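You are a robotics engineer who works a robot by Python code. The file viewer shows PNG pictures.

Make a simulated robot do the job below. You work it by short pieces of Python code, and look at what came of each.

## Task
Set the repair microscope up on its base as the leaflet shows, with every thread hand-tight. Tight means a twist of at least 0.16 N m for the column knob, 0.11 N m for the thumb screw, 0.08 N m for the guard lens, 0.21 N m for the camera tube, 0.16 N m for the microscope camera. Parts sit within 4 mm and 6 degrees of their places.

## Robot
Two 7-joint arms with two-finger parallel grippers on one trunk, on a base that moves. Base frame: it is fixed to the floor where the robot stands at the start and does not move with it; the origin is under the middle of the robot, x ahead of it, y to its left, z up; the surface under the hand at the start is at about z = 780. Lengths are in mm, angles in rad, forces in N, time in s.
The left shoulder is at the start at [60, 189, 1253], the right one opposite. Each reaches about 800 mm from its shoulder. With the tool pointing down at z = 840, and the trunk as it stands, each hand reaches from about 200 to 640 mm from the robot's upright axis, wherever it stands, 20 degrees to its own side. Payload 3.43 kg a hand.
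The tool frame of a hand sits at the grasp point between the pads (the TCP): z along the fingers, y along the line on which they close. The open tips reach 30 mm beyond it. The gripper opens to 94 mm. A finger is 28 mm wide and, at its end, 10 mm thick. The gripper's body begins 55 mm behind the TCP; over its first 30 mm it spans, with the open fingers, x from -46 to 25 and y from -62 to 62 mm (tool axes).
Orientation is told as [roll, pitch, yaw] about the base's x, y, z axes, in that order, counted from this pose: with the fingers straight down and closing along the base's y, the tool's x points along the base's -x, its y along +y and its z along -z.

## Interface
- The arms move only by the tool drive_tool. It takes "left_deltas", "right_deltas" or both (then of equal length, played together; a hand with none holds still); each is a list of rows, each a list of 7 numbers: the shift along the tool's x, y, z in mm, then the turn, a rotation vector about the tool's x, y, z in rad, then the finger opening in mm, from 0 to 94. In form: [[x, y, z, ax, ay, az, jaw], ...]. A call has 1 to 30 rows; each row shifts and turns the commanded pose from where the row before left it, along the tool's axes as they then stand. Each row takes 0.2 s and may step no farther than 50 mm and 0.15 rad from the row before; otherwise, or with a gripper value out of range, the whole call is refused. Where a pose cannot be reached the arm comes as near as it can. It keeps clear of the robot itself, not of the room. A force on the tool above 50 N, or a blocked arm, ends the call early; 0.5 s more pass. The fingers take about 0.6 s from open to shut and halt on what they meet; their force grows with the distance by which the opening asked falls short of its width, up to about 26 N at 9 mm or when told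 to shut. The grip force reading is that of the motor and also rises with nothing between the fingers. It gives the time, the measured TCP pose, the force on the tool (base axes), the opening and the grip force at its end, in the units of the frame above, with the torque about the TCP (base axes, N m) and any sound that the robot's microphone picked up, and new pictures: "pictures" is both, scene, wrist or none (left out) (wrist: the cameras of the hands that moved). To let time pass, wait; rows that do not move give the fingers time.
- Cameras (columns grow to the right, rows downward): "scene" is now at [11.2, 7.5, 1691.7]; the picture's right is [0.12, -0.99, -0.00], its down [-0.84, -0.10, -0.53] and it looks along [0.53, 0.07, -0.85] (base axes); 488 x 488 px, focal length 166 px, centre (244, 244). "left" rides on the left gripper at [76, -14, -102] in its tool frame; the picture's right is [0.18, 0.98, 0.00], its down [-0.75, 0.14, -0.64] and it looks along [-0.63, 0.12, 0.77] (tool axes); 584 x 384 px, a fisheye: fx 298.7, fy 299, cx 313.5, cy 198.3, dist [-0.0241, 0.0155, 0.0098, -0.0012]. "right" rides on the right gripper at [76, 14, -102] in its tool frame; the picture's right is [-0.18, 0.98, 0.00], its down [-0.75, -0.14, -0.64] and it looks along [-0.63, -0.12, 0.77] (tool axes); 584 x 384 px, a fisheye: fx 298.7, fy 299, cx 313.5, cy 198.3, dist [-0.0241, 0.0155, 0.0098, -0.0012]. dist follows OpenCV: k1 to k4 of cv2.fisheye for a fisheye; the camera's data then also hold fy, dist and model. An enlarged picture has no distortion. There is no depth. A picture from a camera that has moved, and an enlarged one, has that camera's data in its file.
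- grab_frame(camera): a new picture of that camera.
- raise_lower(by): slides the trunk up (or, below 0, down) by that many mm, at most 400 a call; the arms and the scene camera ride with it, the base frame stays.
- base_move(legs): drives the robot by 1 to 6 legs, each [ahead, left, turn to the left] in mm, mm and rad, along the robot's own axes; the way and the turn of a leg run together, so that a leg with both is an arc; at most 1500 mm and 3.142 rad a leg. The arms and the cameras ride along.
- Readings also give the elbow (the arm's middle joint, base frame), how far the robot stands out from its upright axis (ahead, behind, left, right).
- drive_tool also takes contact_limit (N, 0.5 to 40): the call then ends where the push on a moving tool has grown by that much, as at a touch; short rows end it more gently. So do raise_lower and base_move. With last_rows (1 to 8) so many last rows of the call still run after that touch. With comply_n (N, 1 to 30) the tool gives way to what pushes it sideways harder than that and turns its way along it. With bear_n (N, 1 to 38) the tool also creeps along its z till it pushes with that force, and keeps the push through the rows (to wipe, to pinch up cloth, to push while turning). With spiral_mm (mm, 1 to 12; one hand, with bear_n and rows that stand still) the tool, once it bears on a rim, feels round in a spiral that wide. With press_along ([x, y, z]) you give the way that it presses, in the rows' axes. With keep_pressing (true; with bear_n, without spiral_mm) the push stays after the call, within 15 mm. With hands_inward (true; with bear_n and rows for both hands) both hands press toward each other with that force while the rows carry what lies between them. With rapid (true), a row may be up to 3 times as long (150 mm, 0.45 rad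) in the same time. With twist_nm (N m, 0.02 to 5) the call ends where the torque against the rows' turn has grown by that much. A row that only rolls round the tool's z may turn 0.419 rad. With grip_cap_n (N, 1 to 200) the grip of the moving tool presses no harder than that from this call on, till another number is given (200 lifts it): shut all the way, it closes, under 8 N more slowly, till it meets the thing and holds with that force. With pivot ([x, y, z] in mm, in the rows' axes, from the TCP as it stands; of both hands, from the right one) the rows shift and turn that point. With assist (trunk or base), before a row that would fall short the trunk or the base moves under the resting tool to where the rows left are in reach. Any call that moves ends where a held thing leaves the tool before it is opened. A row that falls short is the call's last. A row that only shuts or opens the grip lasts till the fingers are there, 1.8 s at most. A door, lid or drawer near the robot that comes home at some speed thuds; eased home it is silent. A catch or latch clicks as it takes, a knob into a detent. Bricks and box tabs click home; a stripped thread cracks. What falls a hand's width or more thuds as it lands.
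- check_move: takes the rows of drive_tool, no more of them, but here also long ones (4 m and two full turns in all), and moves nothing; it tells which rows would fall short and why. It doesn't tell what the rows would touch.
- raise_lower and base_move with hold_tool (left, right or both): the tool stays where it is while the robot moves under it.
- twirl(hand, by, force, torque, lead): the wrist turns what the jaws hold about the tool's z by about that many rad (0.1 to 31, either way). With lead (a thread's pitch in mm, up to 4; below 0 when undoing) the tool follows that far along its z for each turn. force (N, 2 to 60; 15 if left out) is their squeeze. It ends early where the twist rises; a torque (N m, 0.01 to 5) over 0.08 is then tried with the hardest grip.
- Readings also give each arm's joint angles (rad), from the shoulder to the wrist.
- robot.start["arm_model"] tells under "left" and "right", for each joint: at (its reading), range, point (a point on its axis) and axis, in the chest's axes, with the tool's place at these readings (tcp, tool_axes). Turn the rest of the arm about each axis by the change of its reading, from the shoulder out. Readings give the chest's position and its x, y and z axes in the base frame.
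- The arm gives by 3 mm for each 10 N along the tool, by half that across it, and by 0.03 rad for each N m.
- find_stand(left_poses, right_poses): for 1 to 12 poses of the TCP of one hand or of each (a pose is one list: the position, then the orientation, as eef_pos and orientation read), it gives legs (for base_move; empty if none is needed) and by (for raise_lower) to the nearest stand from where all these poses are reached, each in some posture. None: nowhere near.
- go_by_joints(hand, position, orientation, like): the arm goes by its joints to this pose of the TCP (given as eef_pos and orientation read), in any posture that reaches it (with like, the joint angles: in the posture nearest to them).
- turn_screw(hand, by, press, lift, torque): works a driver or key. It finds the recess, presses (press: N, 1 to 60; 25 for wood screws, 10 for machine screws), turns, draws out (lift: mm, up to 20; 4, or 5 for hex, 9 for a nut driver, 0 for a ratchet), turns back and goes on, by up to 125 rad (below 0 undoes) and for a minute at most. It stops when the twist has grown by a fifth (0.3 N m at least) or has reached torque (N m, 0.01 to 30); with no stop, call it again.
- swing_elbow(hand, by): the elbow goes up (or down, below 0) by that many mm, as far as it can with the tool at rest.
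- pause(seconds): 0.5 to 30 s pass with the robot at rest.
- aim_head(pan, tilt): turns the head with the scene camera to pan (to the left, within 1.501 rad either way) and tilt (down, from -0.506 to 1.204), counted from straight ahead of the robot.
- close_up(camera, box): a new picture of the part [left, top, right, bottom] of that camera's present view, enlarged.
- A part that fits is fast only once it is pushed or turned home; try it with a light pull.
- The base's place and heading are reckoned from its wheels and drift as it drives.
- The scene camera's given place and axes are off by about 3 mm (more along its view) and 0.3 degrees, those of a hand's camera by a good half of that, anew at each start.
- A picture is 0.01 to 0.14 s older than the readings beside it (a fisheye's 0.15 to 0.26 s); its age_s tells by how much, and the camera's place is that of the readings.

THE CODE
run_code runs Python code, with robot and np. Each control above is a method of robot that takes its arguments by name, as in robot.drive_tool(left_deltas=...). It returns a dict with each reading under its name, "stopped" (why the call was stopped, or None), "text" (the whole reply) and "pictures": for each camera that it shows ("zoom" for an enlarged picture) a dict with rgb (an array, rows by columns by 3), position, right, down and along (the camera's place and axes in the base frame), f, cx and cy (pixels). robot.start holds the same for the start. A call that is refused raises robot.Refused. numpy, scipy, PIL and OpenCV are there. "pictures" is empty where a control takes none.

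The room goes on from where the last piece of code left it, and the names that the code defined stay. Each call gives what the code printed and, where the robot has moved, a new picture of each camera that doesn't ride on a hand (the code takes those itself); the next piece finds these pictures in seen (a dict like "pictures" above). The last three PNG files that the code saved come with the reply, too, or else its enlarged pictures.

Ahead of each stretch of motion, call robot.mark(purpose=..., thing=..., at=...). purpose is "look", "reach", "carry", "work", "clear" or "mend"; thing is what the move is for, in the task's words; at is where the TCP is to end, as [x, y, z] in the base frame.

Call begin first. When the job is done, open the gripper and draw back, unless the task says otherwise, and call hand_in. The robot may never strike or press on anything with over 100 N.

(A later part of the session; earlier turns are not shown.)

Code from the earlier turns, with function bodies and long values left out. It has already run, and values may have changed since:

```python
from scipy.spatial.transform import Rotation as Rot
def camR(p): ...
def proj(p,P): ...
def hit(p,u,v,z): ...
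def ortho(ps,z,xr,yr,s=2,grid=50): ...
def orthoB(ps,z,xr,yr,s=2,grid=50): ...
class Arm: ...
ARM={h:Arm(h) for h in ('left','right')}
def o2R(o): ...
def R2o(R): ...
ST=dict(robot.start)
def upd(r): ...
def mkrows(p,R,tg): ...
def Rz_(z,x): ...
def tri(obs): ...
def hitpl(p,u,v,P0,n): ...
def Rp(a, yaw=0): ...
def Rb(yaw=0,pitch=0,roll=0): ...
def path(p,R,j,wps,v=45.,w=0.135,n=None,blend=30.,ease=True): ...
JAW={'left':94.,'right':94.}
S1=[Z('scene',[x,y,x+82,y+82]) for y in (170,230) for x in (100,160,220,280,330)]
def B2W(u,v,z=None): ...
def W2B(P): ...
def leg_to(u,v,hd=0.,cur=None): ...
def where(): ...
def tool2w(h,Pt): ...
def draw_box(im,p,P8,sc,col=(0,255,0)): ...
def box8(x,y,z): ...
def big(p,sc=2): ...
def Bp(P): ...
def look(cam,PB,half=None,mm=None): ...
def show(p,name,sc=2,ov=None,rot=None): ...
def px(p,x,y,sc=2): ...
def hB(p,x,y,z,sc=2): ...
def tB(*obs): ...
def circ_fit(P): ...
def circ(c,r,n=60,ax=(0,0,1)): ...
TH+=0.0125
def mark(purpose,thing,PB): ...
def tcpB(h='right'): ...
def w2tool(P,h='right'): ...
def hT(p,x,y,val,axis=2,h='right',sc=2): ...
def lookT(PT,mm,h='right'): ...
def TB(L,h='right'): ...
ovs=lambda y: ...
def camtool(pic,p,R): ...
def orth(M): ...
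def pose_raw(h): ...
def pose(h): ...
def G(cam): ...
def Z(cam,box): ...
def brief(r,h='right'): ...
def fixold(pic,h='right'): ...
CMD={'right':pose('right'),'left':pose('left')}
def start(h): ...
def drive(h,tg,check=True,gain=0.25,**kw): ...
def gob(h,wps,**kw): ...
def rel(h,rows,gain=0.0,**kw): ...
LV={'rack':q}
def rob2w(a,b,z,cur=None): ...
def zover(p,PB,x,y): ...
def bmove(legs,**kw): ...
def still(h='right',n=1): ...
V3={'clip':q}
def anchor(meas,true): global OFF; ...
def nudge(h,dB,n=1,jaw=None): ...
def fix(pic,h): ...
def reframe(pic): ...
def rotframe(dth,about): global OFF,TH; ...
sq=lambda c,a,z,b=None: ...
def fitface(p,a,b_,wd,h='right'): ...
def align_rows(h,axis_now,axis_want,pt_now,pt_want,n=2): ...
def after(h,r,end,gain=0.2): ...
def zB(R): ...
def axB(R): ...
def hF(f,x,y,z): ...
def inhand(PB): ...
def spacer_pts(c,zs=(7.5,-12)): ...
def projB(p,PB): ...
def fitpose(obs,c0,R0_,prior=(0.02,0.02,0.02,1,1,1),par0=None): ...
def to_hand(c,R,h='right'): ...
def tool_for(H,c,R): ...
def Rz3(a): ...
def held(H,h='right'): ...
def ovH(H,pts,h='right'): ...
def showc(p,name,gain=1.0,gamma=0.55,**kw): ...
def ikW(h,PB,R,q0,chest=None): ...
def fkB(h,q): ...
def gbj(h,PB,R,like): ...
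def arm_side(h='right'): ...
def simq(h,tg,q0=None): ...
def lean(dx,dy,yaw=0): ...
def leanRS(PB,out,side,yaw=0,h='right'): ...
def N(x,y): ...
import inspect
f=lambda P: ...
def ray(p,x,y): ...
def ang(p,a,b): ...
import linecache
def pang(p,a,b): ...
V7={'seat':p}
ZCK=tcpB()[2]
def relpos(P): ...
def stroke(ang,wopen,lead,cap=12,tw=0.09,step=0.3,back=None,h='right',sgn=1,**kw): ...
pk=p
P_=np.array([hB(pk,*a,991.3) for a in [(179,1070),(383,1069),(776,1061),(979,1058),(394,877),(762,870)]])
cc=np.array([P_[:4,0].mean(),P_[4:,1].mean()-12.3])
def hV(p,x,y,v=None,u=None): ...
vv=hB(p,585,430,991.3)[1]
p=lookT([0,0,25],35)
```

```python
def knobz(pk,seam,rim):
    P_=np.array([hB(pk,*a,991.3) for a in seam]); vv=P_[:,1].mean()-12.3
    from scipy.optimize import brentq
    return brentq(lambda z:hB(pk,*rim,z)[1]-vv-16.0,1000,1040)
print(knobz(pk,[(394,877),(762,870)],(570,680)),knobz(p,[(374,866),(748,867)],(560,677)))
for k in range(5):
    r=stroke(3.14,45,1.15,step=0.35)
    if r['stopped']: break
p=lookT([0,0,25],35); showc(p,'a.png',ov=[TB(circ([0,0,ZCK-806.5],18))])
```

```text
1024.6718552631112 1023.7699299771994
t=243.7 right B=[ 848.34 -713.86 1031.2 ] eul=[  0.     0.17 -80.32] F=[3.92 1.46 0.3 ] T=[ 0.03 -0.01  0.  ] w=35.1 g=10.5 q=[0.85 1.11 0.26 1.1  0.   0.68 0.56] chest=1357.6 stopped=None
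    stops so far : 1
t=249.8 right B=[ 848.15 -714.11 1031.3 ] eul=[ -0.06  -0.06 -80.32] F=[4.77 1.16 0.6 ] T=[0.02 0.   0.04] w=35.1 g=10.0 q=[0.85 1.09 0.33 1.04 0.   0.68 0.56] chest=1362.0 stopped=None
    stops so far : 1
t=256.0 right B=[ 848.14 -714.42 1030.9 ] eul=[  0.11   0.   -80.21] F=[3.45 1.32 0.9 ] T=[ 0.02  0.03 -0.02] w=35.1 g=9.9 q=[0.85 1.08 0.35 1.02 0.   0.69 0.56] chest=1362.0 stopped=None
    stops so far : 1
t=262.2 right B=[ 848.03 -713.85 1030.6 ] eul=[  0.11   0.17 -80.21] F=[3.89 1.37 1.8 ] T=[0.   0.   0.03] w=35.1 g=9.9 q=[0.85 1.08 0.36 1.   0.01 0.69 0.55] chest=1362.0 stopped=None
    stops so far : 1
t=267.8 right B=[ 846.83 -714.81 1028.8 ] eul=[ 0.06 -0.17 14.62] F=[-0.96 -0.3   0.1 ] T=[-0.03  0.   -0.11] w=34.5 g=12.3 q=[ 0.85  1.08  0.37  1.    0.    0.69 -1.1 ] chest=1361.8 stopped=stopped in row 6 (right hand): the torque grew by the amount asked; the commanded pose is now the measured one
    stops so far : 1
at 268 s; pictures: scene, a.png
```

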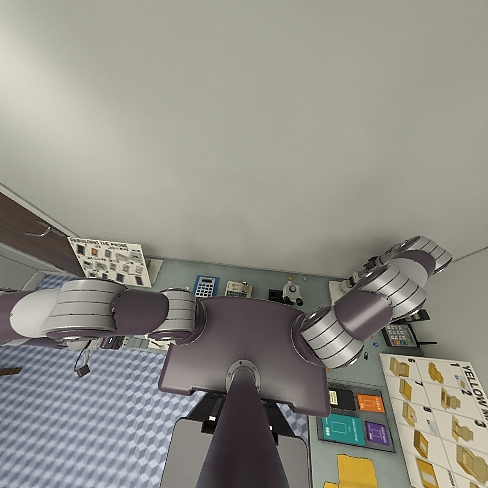

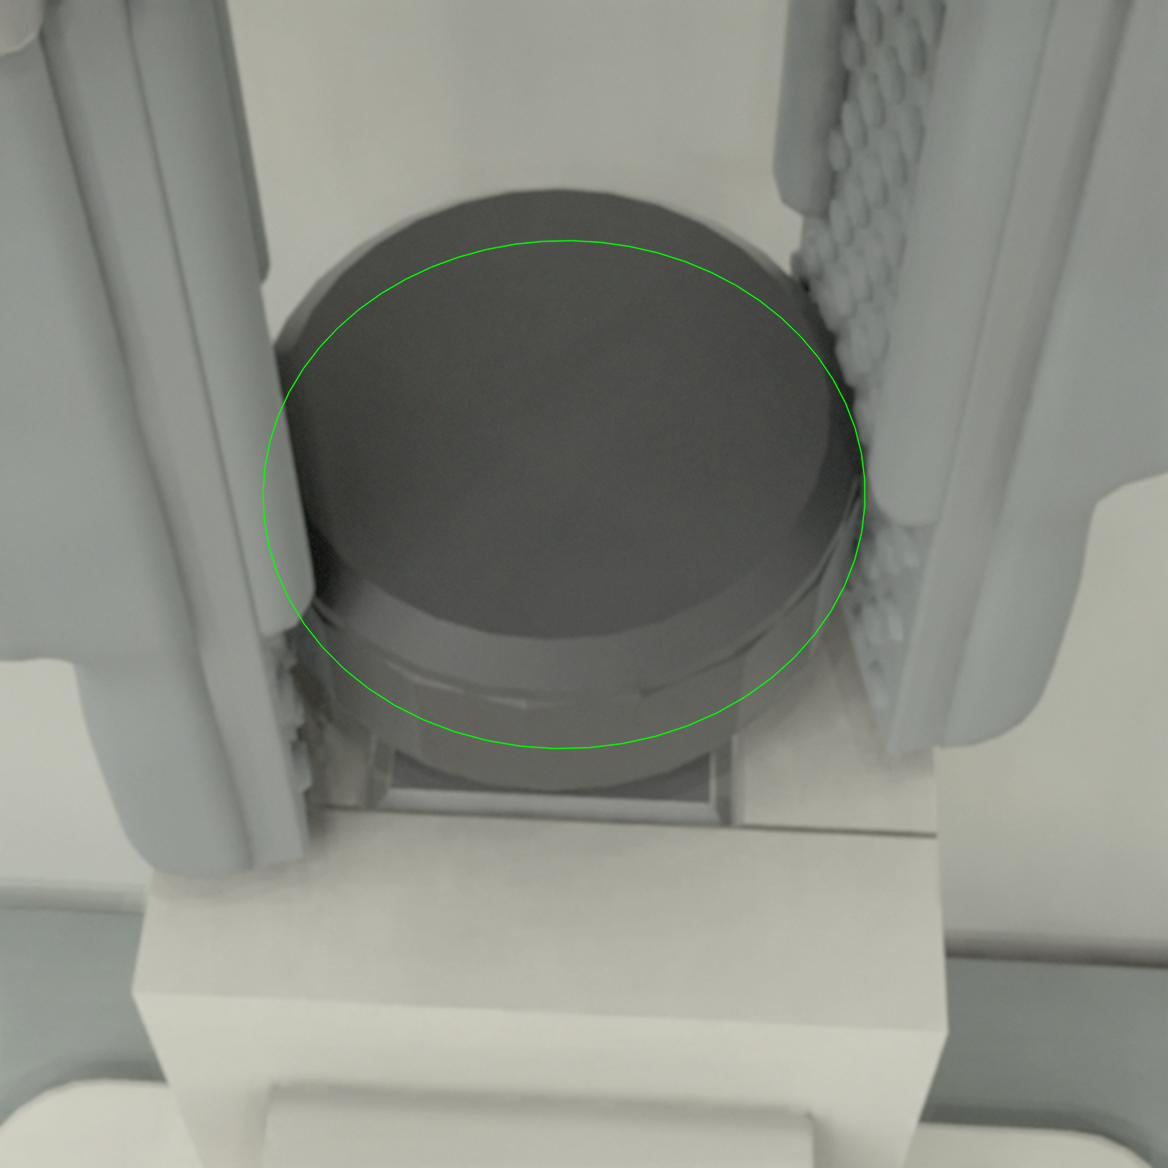

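```python
from scipy.optimize import brentq
P_=np.array([hB(p,*a,991.3) for a in [(358,810),(745,825),(133,992),(948,1033)]]); print(P_); uu=P_[:2,0].mean()+12.3
for z in (1017,1019,1021,1023): print(z,circ_fit([hB(p,*a,z) for a in [(340,555),(410,607),(490,633),(560,638),(640,628),(740,588),(810,500),(828,420),(560,189),(440,215),(700,225)]]),uu)
def tighten(T,maxang=0.9,step=0.03,sgn=1,h='right',cap=200,lead=0):
    n=min(30,int(maxang/step))
    r=upd(robot.drive_tool(**{h+'_deltas':[[0,0,lead*step/6.28,0,0,sgn*step,0]]*n},twist_nm=T,grip_cap_n=cap)); JAW[h]=0; CMD[h]=pose(h); brief(r,h); return r
r=rel('right',[[0,0,0,0,0,0,0]]*3,grip_cap_n=200); print(r['text'][-700:])
```

```text
[[ 835.62 -702.33  991.3 ]
 [ 836.33 -727.32  991.3 ]
 [ 822.78 -690.14  991.3 ]
 [ 823.73 -739.92  991.3 ]]
1017 (array([ 850.75, -714.3 ]), np.float64(16.397523359056276), np.float64(0.3093256573360996)) 848.2740920867643
1019 (array([ 849.34, -714.43]), np.float64(16.109074105429272), np.float64(0.3038843017948558)) 848.2740920867643
1021 (array([ 847.93, -714.55]), np.float64(15.820624851850942), np.float64(0.29844294620412093)) 848.2740920867643
1023 (array([ 846.51, -714.68]), np.float64(15.532175598256542), np.float64(0.2930015906402659)) 848.2740920867643
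t=269.0 right B=[ 847.28 -714.75 1028.8 ] eul=[ 0.06 -0.06 14.5 ] F=[-2.23 -0.58 -0.4 ] T=[-0.05  0.07 -0.03] w=34.0 g=25.4 q=[ 0.85  1.08  0.37  1.   -0.    0.69 -1.09] chest=1361.8 stopped=None
    left_mean force : [0.03, 0.17, 0.03]
    right_mean force : [-1.08, -0.2, -0.13]
    stops so far : 1
30.4, -405.0, 1028.8]
right_orientation: [0.001, -0.001, 0.597]
right_contact_force: [-1.9, -1.3, -0.4]
right_mean force: [-1.08, -0.2, -0.13]
right_ft_torque: [-0.07, 0.05, -0.03]
right_width: 34.0
right_gripper_force: 25.4
right_joint angles: [0.846, 1.084, 0.368, 0.998, -0.002, 0.691, -1.094]
right_elbow: [853.1, -310.2, 1418.1]
right joints allow a turn about the tool's z of: [4.014, -1.92]
trunk travel left (down, up): [-934.0, 56.0]
robot x, y, heading: [470.6, -9.7, 0.35]
stands out: [447.0, 244.0, 597.0, 619.0]
chest position: [469.8, -7.5, 1361.8]
chest axes: [[0.9402, 0.3406, -0.0001], [-0.3406, 0.9402, 0.0002], [0.0001, -0.0001, 1.0]]
head pan, tilt: [0.122, 1.007]
stops so far: 1
at 269 s; pictures: scene
```

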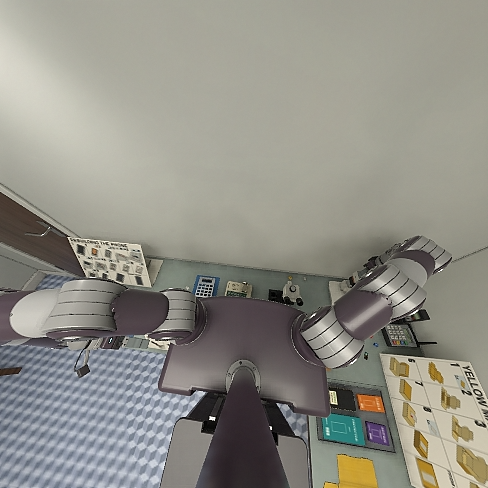

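```python
r=tighten(0.25,step=0.02)
```

```text
t=275.4 right B=[ 847.1  -714.37 1028.7 ] eul=[-0.17 -0.11  1.78] F=[-2.72  0.12  0.4 ] T=[ 0.02  0.03 -0.03] w=34.0 g=25.0 q=[ 0.85  1.08  0.37  1.   -0.    0.68 -0.87] chest=1361.8 stopped=stopped in row 12 (right hand): the torque grew by the amount asked; the commanded pose is now the measured one
    stops so far : 1
at 275 s; pictures: scene
```

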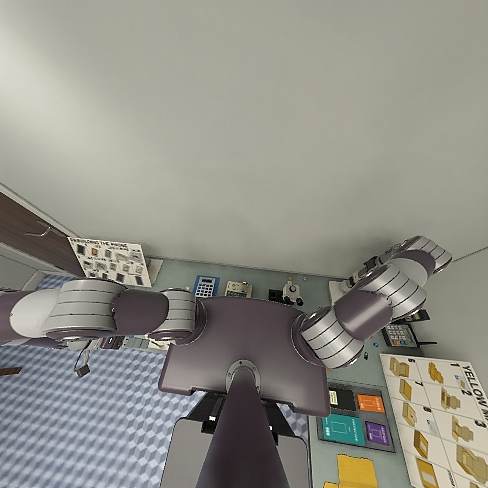

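```python
r=rel('right',[[0,0,0,0,0,0.02,0]]*2)
```

```text
t=276.4 right B=[ 846.01 -715.04 1028.4 ] eul=[-0.23 -0.17  0.41] F=[-0.38  0.13  3.9 ] T=[0.05 0.02 0.25] w=34.0 g=25.3 q=[ 0.85  1.08  0.37  1.    0.    0.68 -0.85] chest=1360.5 stopped=None
    stops so far : 1
at 276 s; pictures: scene
```

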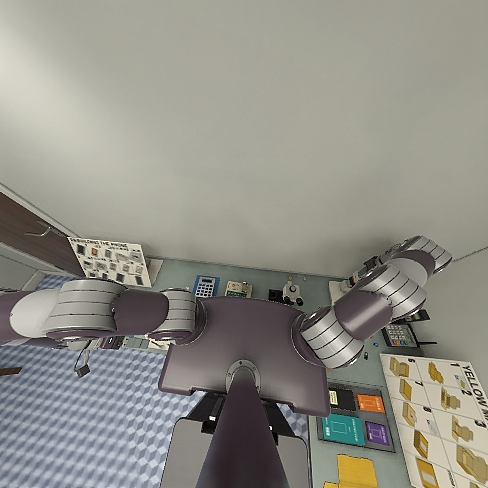

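```python
show(V3['knobs'],'a.png'); 
a=LV['rack']; a=a[0] if isinstance(a,list) else a; show(a,'b.png')
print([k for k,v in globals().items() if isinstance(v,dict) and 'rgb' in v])
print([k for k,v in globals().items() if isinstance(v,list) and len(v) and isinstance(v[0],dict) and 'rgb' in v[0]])
print(robot.start['arm_model']['right']['range'])
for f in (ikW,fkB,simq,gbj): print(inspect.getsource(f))
```

```text
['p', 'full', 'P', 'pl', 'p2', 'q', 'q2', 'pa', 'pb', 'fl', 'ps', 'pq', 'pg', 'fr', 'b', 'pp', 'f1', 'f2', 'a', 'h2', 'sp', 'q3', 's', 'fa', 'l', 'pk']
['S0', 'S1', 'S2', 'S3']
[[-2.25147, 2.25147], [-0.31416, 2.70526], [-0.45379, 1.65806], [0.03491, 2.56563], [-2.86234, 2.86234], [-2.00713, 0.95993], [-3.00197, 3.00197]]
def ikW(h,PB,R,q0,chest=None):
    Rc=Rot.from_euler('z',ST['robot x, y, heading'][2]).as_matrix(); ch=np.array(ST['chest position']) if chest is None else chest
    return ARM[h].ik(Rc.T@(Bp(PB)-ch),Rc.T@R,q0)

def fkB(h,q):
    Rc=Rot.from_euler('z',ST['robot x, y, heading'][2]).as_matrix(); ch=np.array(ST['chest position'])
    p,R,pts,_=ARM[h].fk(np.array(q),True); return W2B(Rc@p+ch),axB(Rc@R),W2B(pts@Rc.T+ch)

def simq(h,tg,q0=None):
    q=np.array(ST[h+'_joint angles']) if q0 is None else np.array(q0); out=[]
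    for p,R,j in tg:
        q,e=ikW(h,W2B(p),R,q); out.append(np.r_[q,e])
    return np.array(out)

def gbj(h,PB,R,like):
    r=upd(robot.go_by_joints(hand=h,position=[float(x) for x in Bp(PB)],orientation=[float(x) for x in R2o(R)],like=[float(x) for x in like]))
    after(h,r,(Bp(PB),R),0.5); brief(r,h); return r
at 276 s; pictures: a.png, b.png
```

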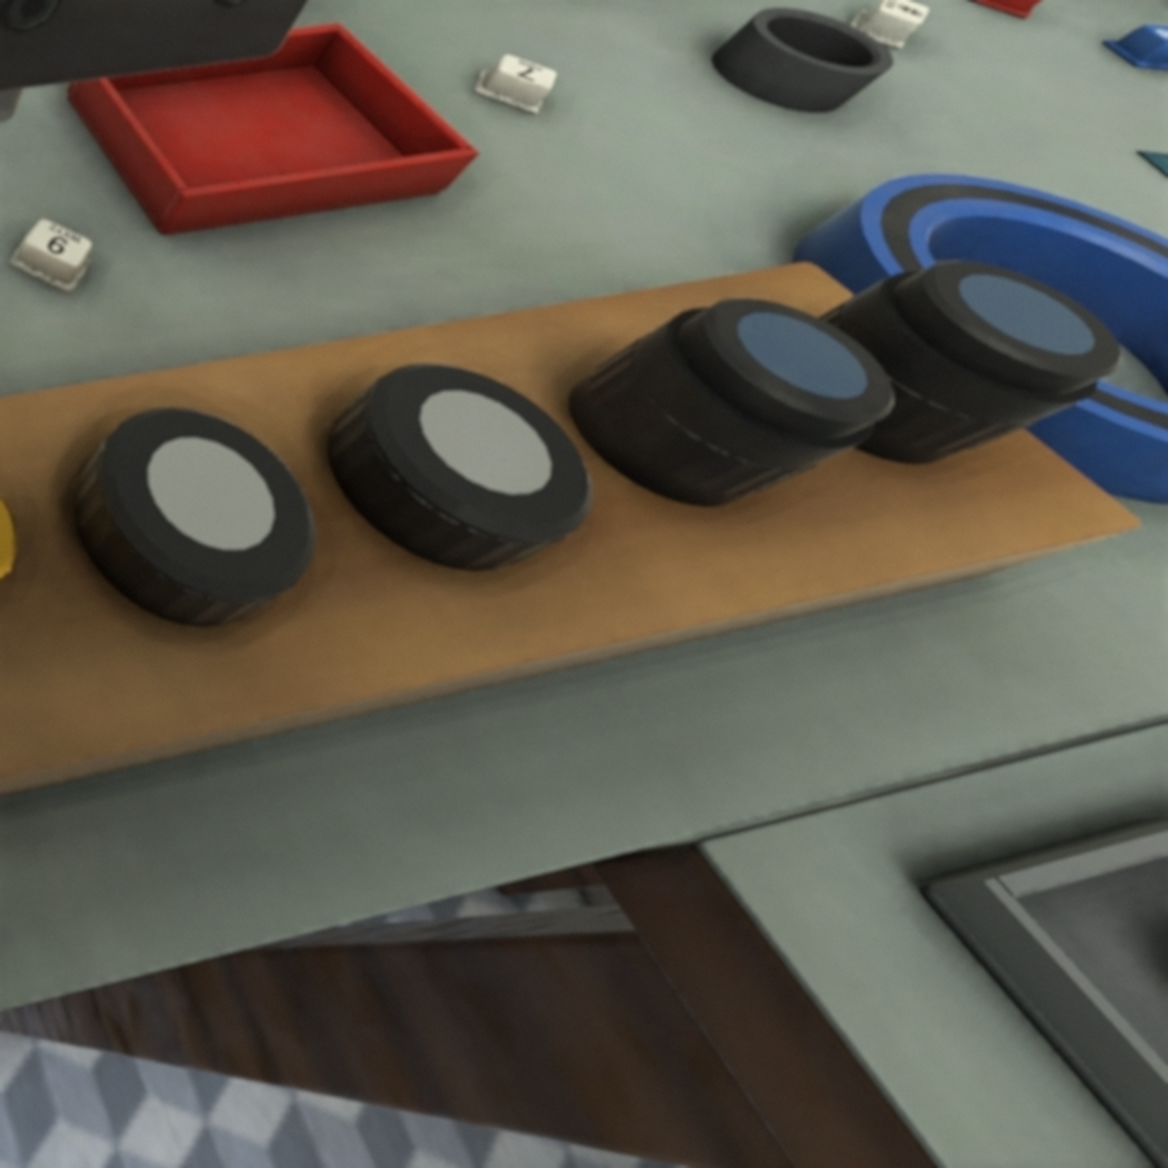

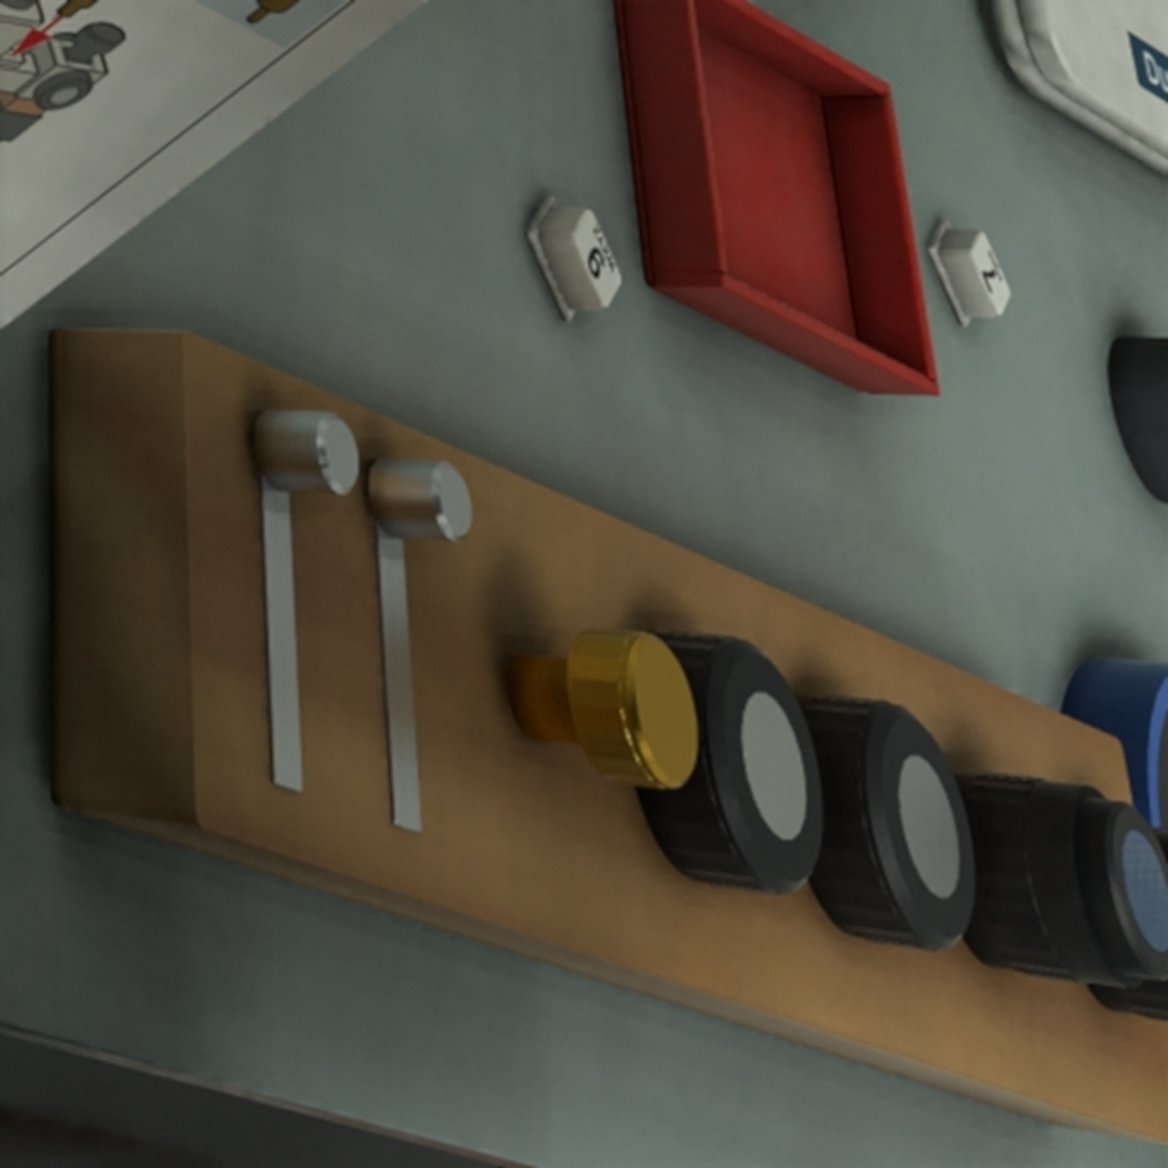

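```python
k3=reframe(V3['knobs'])
for nm,bot,top,grey in (('k1',[(80,525),(110,585),(160,617),(200,623)],[(175,410),(250,440),(312,530),(290,585)],[(149,470),(190,437),(250,465),(275,520),(235,550),(175,525)]),('k2',[(331,455),(355,505),(410,552),(470,569)],[(420,364),(510,390),(590,490),(560,540)],[(421,410),(455,390),(520,415),(552,470),(515,494),(450,465)])):
    print(nm,circ_fit([hB(k3,*a,808) for a in bot]))
    for z in (822,824,826,828): print('  ',z,circ_fit([hB(k3,*a,z) for a in grey]))
for nm in ('pl','p2','q2','pa','pb','fl','ps','pq','pg','fr','pp','f1','f2','h2','q3'):
    v=globals()[nm]; print(nm,v['rgb'].shape,np.round(W2B(np.array(v['position']))),np.round(Rot.from_euler('z',-TH).apply(v['along']),2),round(v['f']))
for nm in ('S0','S1','S2','S3'):
    v=globals()[nm]; print(nm,len(v),v[0]['rgb'].shape,np.round(W2B(np.array(v[0]['position']))))
import os; print(os.listdir('.'))
```

```text
k1 (array([ 455.29, -374.7 ]), np.float64(16.200029219790128), np.float64(0.05507440013241549))
   822 (array([ 457.99, -379.76]), np.float64(11.212411218492116), np.float64(0.2177429070118233))
   824 (array([ 457.32, -378.4 ]), np.float64(11.06896003960353), np.float64(0.21495711223460567))
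   826 (array([ 456.65, -377.04]), np.float64(10.925508860709968), np.float64(0.21217131745714646))
   828 (array([ 455.99, -375.68]), np.float64(10.78205768180718), np.float64(0.20938552266296284))
k2 (array([ 456.32, -434.39]), np.float64(18.002756426568098), np.float64(0.18812423797611544))
   822 (array([ 458.09, -438.96]), np.float64(11.326062439473686), np.float64(0.1329707940333389))
   824 (array([ 457.42, -436.84]), np.float64(11.181157210989165), np.float64(0.13126957058010547))
   826 (array([ 456.75, -434.73]), np.float64(11.03625198256478), np.float64(0.12956834707032172))
   828 (array([ 456.09, -432.61]), np.float64(10.891346754085355), np.float64(0.1278671236140081))
pl (488, 488, 3) [  27.   17. 1692.] [ 0.52 -0.12 -0.85] 1014
p2 (488, 488, 3) [  27.   17. 1692.] [ 0.52 -0.12 -0.85] 427
q2 (584, 584, 3) [ 725. -706. 1103.] [ 0.86 -0.11 -0.5 ] 1509
pa (488, 488, 3) [  27.   17. 1692.] [ 0.52 -0.12 -0.85] 2029
pb (584, 584, 3) [ 100.  491. 1264.] [ 0.63 -0.1  -0.77] 752
fl (384, 584, 3) [ 379.  311. 1169.] [ 0.62 -0.43 -0.66] 299
ps (488, 488, 3) [  25.   20. 1781.] [ 0.52 -0.12 -0.85] 812
pq (584, 584, 3) [ 100.  491. 1264.] [ 0.63 -0.1  -0.77] 314
pg (488, 488, 3) [ 269. -126. 1781.] [ 0.53  0.06 -0.85] 1159
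fr (384, 584, 3) [ 663. -450. 1265.] [ 0.62 -0.14 -0.77] 299
pp (584, 584, 3) [ 767. -229.  979.] [ 0.63 -0.12 -0.77] 939
f1 (584, 584, 3) [ 767. -229.  979.] [ 0.63 -0.12 -0.77] 664
f2 (584, 584, 3) [ 767. -229.  979.] [ 0.63 -0.12 -0.77] 743
h2 (584, 584, 3) [ 682. -274. 1133.] [ 0.63 -0.13 -0.77] 588
q3 (584, 584, 3) [ 720. -707. 1044.] [ 0.86 -0.11 -0.5 ] 897
S0 10 (488, 488, 3) [  27.   17. 1692.]
S1 10 (488, 488, 3) [  25.   20. 1781.]
S2 8 (488, 488, 3) [ 269. -126. 1781.]
S3 4 (488, 488, 3) [ 471. -149. 1781.]
['now.json', '.link', '.new', 'a.png', '.mark', 'c.png', '.shown', 'printed.txt', 'pics', 'b.png']
at 276 s; pictures: none, as the robot has not moved
```

```python
mark('clear','column knob',[800,-690,1110])
r=rel('right',[[0,0,0,0,0,0,48]])
t0=tcpB()
r=gob('right',[(t0+[0,0,38],Rb(),48),([790,-680,1115],Rb(),48)],blend=20)
p=lookT([0,-25,10],32); V7['fin']=p
ov=[TB([[14,-24,30],[-14,-24,30],[-14,-24,-20],[14,-24,-20],[14,-24,30]]),TB([[14,-24,18],[-14,-24,18]]),TB([[14,-24,30],[14,-34,30],[14,-34,10],[14,-24,10]]),TB([[10,-24,30],[10,-24,-20]])]
showc(p,'a.png',ov=ov)
p=lookT([10,25,10],32); V7['fin2']=p
showc(p,'b.png',ov=[TB([[14,24,30],[14,34,30],[14,34,10],[14,24,10],[14,24,30]]),TB([[14,24,18],[14,40,18]])])
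p=look('right',[775,-715,970],mm=100); V7['asm']=p; show(p,'c.png',ov=[circ([733,-715,973],30),circ([733,-715,973],42),sq((848,-715),25,991.3)])
```

```text
t=277.3 right B=[ 847.75 -714.92 1026.7 ] eul=[-0.23 -0.17 -0.34] F=[ 0.26  0.12 -1.4 ] T=[-0.02  0.02  0.03] w=48.0 g=0.0 q=[ 0.85  1.09  0.37  1.    0.    0.68 -0.83] chest=1360.4 stopped=None
    left_mean force : [-0.11, 0.05, -0.34]
    right_mean force : [-0.02, -0.05, 1.03]
    stops so far : 1
t=278.6 right B=[ 788.91 -679.62 1113.  ] eul=[-0.4  -0.23  0.06] F=[-0.77 -0.36 -0.6 ] T=[-0.03 -0.02  0.  ] w=48.0 g=0.0 q=[ 0.89  0.64  0.51  1.39  0.    0.59 -0.89] chest=1360.4 stopped=None
    stops so far : 1
at 279 s; pictures: scene, a.png, b.png, c.png
```

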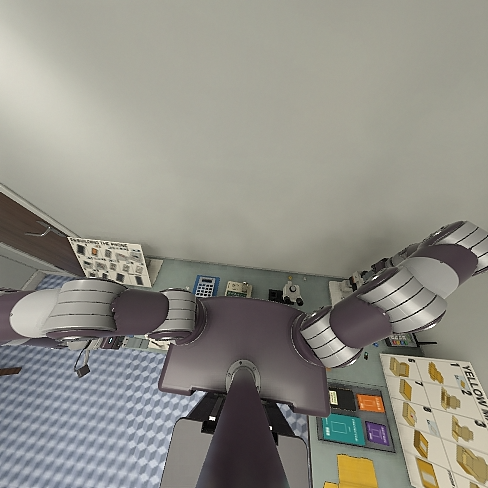

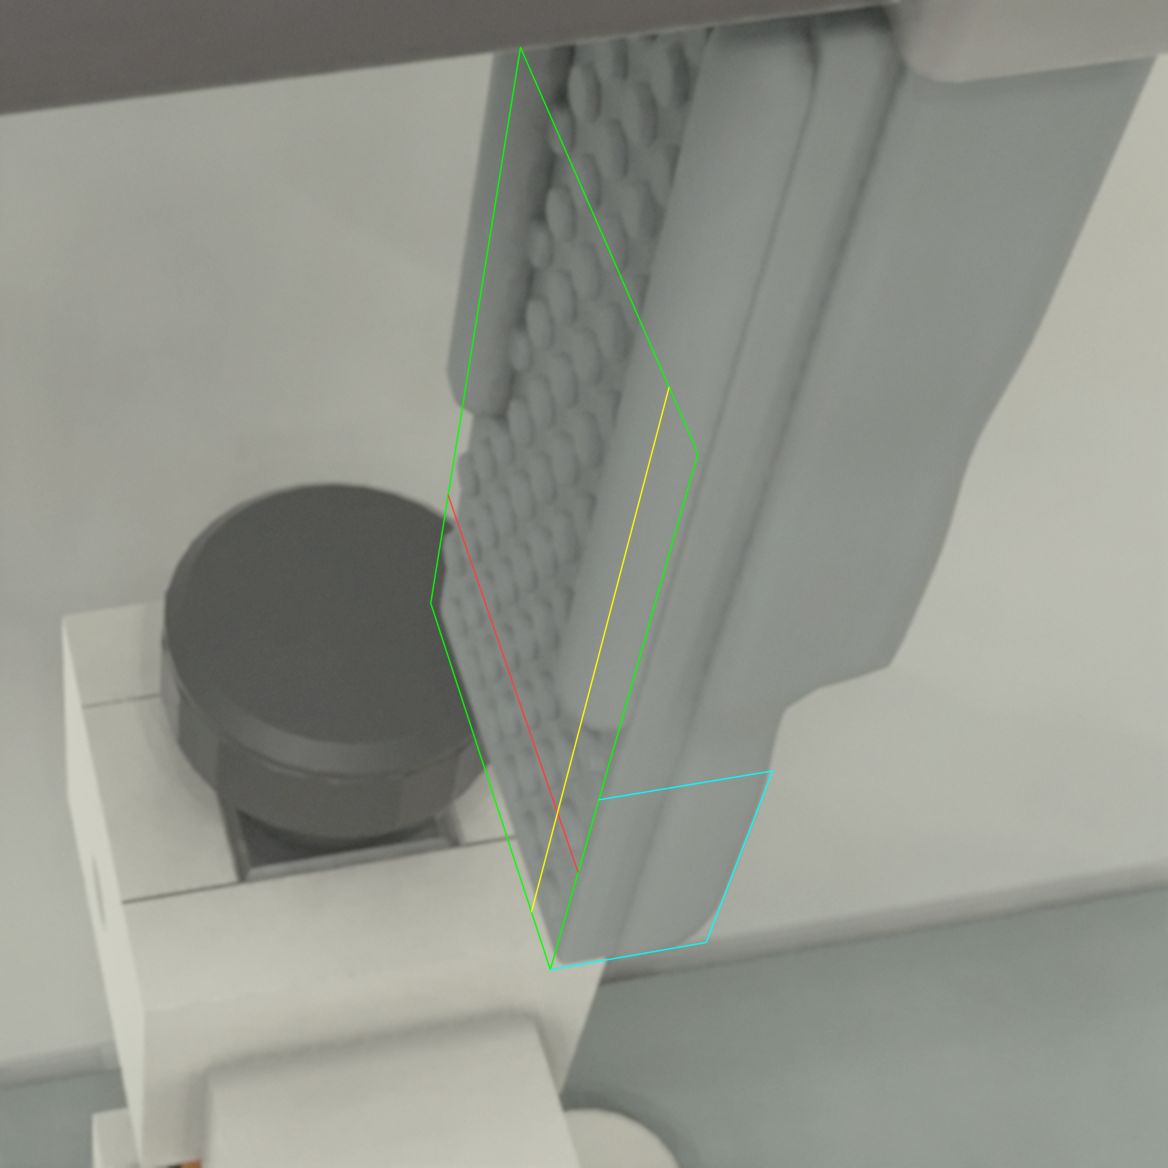

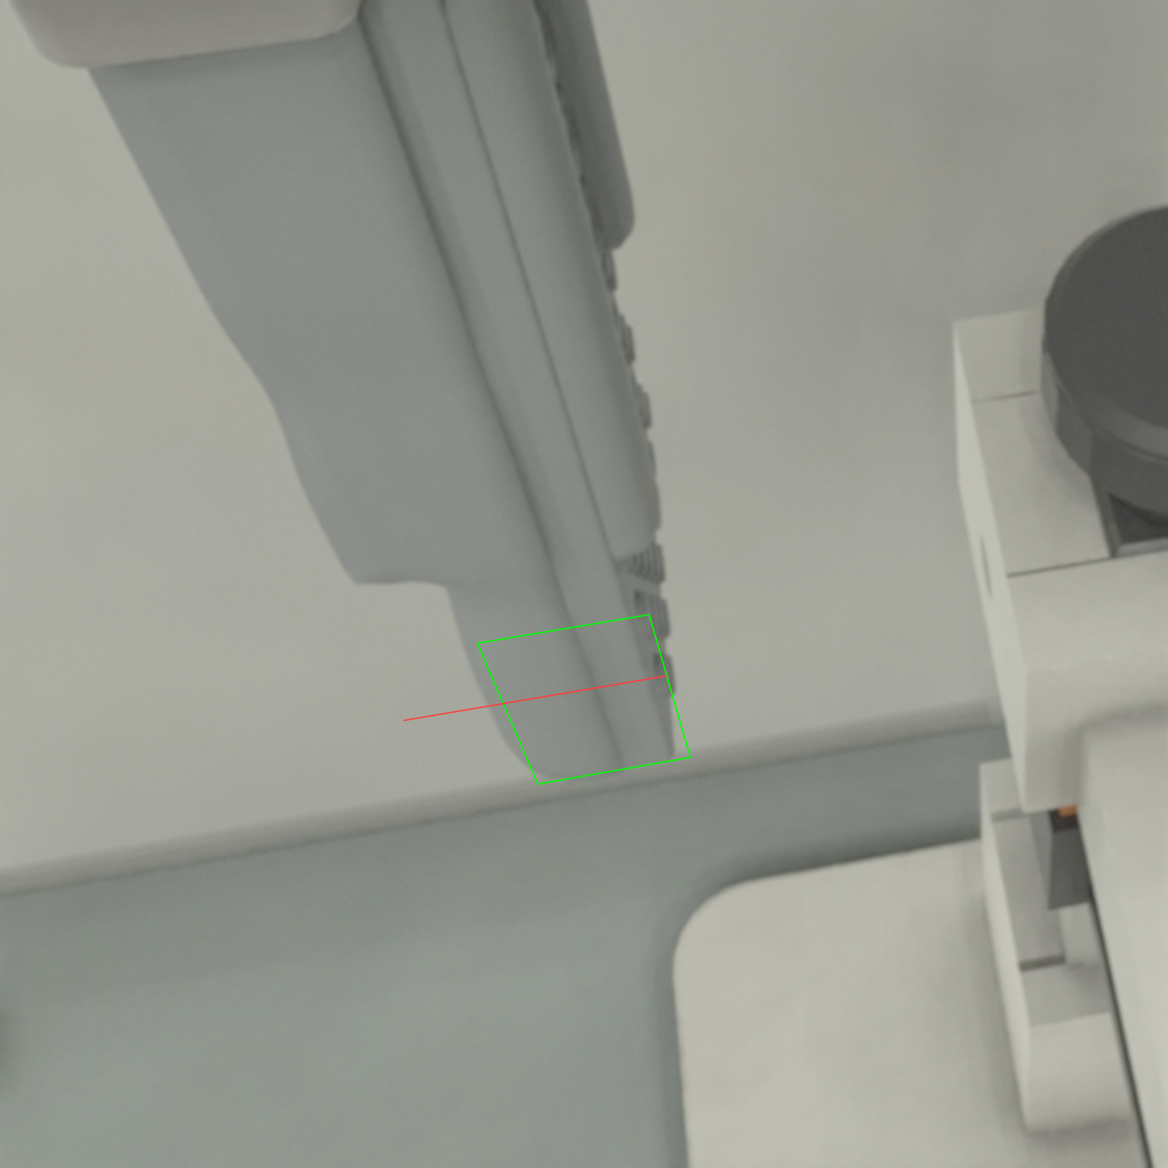

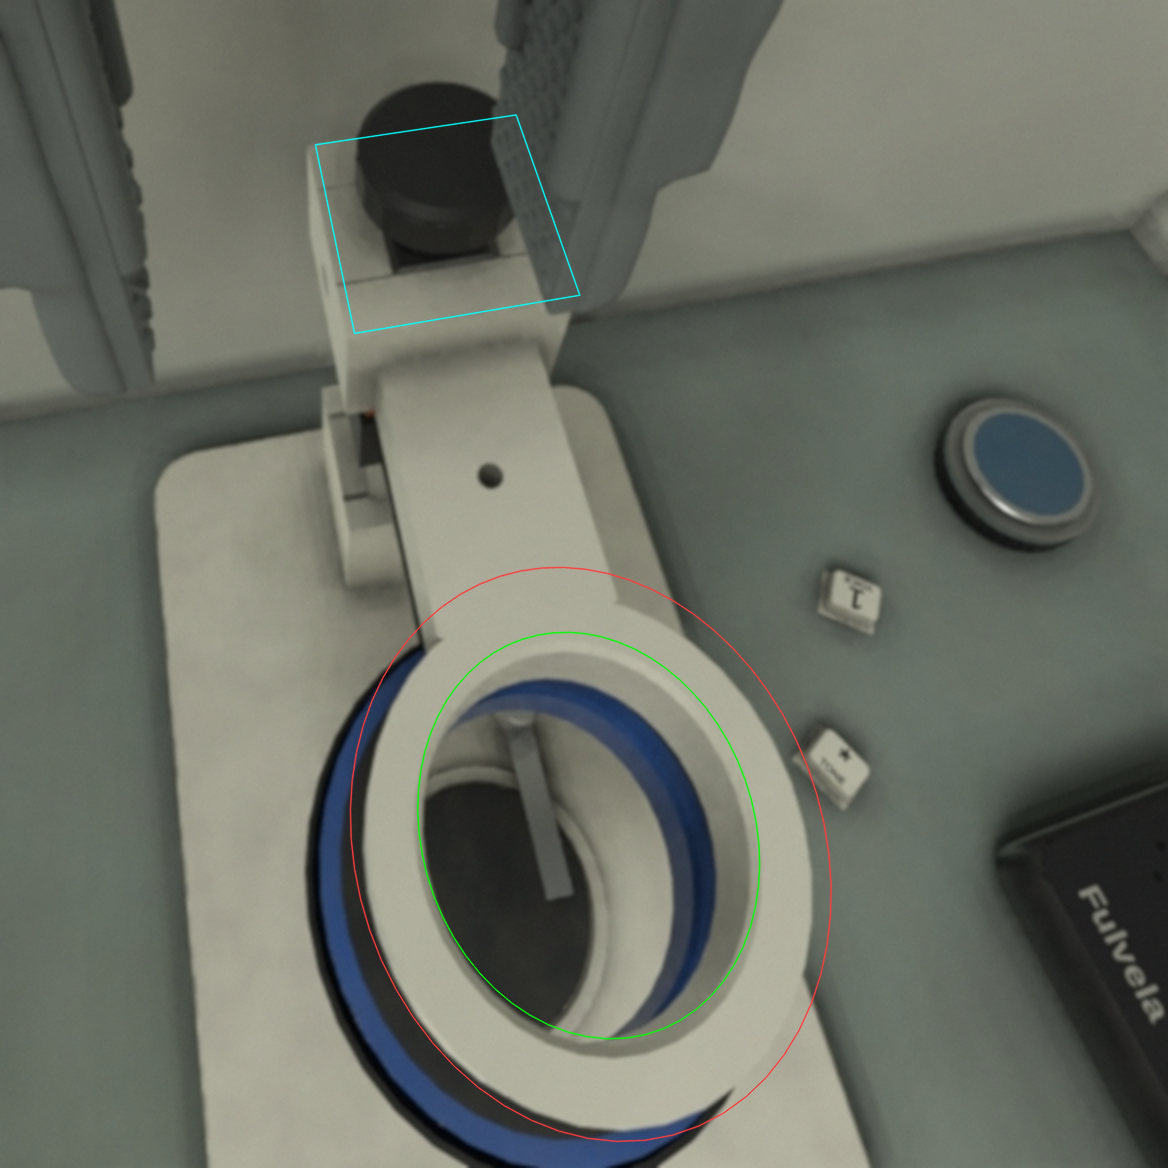

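```python
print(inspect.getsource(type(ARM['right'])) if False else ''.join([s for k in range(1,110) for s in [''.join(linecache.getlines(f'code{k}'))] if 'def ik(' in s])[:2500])
def ikS(h,PB,R,q0,stand,chest):
    "IK from a bench stand (u,v,heading)"
    Rc=Rot.from_euler('z',TH+stand[2]).as_matrix(); ch=Bp([stand[0],stand[1],chest])
    return ARM[h].ik(Rc.T@(Bp(PB)-ch),Rc.T@R,np.array(q0,float))
def RB(M): return Rot.from_euler('z',TH).as_matrix()@M
def kpose(c,d,e,al,zk=21,xk=6.5):
    "knob mid centre c, pin direction d, approach e; camera on the pin side"
    d=np.array(d,float); e=np.array(e,float); z=np.cos(al)*d+np.sin(al)*e; x=np.sin(al)*d-np.cos(al)*e
    M=Rz_(z,x); return np.array(c)-M@[xk,0,zk],RB(M)
q0=np.array(ST['right_joint angles'])
for side in (-1,1):
  for chest in (1360,1300):
    for al in (45,60,70,80,90):
        out=[]
        for ph in (0,15,30,45):
            e=[np.sin(np.radians(ph)),0,-np.cos(np.radians(ph))]
            P_,R_=kpose([848,-715+side*(25+9+18*(side<0)),971],[0,-side,0],e,np.radians(al))
            q,er=ikS('right',P_,R_,[0.85,1.2,0,1.2,0,0.6,-0.85-side*1.57],(456,-156,0),chest)
            out.append(f"{ph}:{er:.1f}(J4 {q[3]:.2f} J5 {q[4]:.1f} J6 {q[5]:.2f})")
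        print(side,chest,al,out)
```

```text
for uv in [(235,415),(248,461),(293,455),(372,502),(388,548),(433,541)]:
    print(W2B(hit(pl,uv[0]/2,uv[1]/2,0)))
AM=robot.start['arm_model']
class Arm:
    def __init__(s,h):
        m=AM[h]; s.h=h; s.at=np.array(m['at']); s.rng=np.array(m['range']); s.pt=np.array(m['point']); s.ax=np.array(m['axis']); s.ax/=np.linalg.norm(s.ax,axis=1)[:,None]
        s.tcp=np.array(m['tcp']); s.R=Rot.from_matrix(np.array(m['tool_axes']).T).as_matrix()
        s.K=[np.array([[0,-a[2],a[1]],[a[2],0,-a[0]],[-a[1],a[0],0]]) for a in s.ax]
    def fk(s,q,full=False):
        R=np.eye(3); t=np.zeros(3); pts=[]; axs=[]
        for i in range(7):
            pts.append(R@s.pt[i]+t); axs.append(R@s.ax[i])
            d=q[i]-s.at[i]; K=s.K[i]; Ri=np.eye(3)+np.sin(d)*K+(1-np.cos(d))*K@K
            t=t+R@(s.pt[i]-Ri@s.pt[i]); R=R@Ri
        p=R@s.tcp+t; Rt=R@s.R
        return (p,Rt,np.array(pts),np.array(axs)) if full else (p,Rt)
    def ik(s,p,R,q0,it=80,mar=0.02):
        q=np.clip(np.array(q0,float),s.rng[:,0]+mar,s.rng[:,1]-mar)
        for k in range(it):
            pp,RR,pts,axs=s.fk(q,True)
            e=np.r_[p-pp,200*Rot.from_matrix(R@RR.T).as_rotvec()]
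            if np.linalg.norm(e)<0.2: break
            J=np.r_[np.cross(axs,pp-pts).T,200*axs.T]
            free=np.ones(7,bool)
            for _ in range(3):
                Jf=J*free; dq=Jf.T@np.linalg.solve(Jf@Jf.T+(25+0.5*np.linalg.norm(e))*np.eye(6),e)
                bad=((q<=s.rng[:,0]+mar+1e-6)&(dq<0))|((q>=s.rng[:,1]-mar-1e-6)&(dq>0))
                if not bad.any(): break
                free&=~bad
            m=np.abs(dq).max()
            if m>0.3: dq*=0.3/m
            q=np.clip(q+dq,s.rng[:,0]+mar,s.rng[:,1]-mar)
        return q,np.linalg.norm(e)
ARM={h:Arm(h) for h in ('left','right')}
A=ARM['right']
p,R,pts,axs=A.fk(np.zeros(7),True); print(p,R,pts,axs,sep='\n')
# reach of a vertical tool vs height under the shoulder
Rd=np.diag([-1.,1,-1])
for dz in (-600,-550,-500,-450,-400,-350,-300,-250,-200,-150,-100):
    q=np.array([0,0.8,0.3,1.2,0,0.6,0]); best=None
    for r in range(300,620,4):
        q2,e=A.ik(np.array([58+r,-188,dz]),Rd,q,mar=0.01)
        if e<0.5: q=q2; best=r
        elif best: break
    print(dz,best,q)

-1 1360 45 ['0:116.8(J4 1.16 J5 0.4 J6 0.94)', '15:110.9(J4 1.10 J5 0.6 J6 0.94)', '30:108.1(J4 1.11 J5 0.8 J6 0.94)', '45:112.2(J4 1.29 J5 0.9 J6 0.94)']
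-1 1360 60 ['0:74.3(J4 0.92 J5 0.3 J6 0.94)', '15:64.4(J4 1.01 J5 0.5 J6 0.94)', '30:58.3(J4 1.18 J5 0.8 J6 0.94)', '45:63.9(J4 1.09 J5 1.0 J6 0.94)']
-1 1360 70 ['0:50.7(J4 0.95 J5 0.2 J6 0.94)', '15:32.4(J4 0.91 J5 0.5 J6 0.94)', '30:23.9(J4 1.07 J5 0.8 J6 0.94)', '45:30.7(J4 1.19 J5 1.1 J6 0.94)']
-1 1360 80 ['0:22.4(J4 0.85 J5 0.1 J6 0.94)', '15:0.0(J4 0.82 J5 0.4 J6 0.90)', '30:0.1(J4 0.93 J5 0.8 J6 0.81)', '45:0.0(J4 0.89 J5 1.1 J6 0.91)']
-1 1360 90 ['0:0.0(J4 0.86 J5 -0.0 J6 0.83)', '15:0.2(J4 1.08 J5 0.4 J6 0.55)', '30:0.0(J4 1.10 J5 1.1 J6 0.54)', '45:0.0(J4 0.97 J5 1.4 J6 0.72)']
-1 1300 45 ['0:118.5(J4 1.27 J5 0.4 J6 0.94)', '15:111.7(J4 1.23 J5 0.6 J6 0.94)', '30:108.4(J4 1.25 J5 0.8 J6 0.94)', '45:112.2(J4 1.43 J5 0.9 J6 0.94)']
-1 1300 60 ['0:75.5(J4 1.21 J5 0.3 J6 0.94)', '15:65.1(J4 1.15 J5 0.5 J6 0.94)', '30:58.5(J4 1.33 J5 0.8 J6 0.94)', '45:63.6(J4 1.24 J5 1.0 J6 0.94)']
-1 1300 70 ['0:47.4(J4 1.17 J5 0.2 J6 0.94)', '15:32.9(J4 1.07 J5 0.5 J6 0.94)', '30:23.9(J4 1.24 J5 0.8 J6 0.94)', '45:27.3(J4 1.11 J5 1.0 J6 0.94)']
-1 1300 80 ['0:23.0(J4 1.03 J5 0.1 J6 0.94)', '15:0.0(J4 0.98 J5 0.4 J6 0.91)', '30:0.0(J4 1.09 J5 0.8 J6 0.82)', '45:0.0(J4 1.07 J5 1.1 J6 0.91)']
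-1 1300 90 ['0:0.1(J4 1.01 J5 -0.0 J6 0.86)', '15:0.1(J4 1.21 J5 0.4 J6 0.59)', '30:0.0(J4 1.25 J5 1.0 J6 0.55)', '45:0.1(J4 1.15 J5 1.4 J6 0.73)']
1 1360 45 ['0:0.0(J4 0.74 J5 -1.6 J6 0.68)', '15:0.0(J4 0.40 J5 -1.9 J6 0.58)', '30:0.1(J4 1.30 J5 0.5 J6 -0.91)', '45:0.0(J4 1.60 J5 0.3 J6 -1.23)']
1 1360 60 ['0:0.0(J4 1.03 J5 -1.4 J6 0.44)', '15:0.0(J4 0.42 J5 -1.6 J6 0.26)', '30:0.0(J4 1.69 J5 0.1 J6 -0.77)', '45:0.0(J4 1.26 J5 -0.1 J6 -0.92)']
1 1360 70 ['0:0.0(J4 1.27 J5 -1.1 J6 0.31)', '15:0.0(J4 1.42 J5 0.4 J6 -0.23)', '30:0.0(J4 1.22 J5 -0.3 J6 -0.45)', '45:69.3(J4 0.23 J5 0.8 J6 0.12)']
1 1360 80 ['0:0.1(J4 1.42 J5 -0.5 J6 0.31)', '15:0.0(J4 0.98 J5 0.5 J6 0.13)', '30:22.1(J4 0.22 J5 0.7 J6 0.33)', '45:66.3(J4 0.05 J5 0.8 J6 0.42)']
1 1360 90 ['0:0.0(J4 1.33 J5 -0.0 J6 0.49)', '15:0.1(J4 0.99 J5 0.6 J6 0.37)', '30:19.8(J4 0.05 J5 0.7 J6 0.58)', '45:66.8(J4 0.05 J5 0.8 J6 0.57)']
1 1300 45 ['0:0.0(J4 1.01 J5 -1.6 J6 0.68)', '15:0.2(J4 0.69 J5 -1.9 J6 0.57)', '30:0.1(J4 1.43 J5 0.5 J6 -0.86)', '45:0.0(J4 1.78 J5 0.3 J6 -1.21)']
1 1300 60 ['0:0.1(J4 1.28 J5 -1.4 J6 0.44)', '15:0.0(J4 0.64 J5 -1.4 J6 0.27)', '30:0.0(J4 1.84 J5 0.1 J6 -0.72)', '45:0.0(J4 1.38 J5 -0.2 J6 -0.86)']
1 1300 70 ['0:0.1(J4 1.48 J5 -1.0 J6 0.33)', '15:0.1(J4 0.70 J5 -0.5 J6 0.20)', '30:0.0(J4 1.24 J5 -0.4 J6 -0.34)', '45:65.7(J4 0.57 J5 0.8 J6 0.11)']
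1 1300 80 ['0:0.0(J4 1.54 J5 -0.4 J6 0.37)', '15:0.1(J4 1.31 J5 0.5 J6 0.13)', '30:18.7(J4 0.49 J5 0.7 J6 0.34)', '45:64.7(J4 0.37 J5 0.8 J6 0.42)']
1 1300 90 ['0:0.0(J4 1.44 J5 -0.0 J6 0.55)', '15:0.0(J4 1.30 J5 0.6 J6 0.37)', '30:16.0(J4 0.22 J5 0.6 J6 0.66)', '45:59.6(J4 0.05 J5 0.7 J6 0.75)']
at 279 s; pictures: none, as the robot has not moved
```

```python
K1=np.array([456.5,-377,817]); K2=np.array([456.7,-435,817])
for K,al in ((K1,86),(K2,75)):
  for chest in (1360,1280):
    for su in (150,80,0,-80):
        out=[]
        for ps_ in (0,-20):
            e=[np.cos(np.radians(ps_)),np.sin(np.radians(ps_)),0]
            P_,R_=kpose(K,[0,0,-1],e,np.radians(al))
            q,er=ikS('right',P_,R_,[0.2,1.6,0.1,1.5,0,-1.4,0],(su,-156,0),chest)
            out.append(f"{ps_}:{er:.1f} {np.round(q,2)}")
        print(K[1],chest,su,out)
show(S1[0],'a.png') if False else None
s=G('scene'); show(s,'a.png')
```

```text
-377.0 1360 150 ['0:0.0 [ 0.96  2.28  0.57  0.77 -0.99 -1.77 -0.4 ]', '-20:0.1 [-0.89  2.29  0.47  0.86  1.24 -1.65  0.44]']
-377.0 1360 80 ['0:0.0 [ 0.34  2.34  0.19  1.03 -0.36 -1.89 -0.14]', '-20:0.0 [-0.4   2.33  0.17  1.02  0.76 -1.78  0.26]']
-377.0 1360 0 ['0:0.1 [ 0.19  2.32  0.09  0.93 -0.19 -1.7  -0.04]', '-20:0.1 [-0.23  2.33  0.07  0.9   0.58 -1.63  0.08]']
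-377.0 1360 -80 ['0:0.0 [ 0.13  2.42 -0.06  0.68 -0.13 -1.4   0.01]', '-20:0.1 [-0.17  2.48 -0.11  0.58  0.53 -1.33 -0.1 ]']
-377.0 1280 150 ['0:0.1 [ 0.96  1.77  1.16  0.77 -1.   -1.82 -0.47]', '-20:0.0 [-0.89  1.78  1.04  0.89  1.25 -1.69  0.53]']
-377.0 1280 80 ['0:0.0 [ 0.34  1.78  0.87  1.   -0.37 -1.98 -0.18]', '-20:0.1 [-0.4   1.87  0.6   1.22  0.79 -1.89  0.38]']
-377.0 1280 0 ['0:0.0 [ 0.19  1.96  0.24  1.37 -0.2  -1.92 -0.08]', '-20:0.0 [-0.23  1.95  0.22  1.35  0.6  -1.81  0.21]']
-377.0 1280 -80 ['0:0.0 [ 0.13  1.96  0.13  1.23 -0.13 -1.67 -0.02]', '-20:0.1 [-0.17  1.97  0.1   1.19  0.51 -1.61  0.06]']
-435.0 1360 150 ['0:0.0 [ 1.24  2.16  0.27  1.27 -1.15 -1.52 -0.52]', '-20:0.0 [ 0.36  2.16  0.45  1.18 -0.01 -1.95 -0.  ]']
-435.0 1360 80 ['0:0.1 [ 0.73  2.13  0.22  1.24 -0.7  -1.65 -0.3 ]', '-20:0.0 [ 0.14  2.14  0.25  1.26  0.2  -1.8   0.1 ]']
-435.0 1360 0 ['0:0.1 [ 0.46  2.11  0.13  1.15 -0.45 -1.54 -0.11]', '-20:0.1 [ 0.08  2.11  0.14  1.16  0.26 -1.58  0.07]']
-435.0 1360 -80 ['0:0.0 [ 0.33  2.17  0.01  0.96 -0.33 -1.31  0.  ]', '-20:0.0 [ 0.06  2.17  0.02  0.96  0.29 -1.31  0.  ]']
-435.0 1280 150 ['0:0.1 [ 1.24  1.87  0.4   1.61 -1.15 -1.59 -0.68]', '-20:0.2 [ 0.35  1.61  1.14  1.07 -0.   -1.98 -0.  ]']
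-435.0 1280 80 ['0:0.2 [ 0.73  1.83  0.34  1.6  -0.72 -1.78 -0.41]', '-20:0.0 [ 0.14  1.85  0.36  1.61  0.22 -1.97  0.14]']
-435.0 1280 0 ['0:0.1 [ 0.46  1.8   0.24  1.52 -0.45 -1.68 -0.18]', '-20:0.0 [ 0.08  1.8   0.25  1.53  0.26 -1.73  0.11]']
-435.0 1280 -80 ['0:0.0 [ 0.33  1.81  0.13  1.38 -0.32 -1.47 -0.06]', '-20:0.0 [ 0.06  1.81  0.13  1.38  0.28 -1.48  0.05]']
at 279 s; pictures: a.png
```

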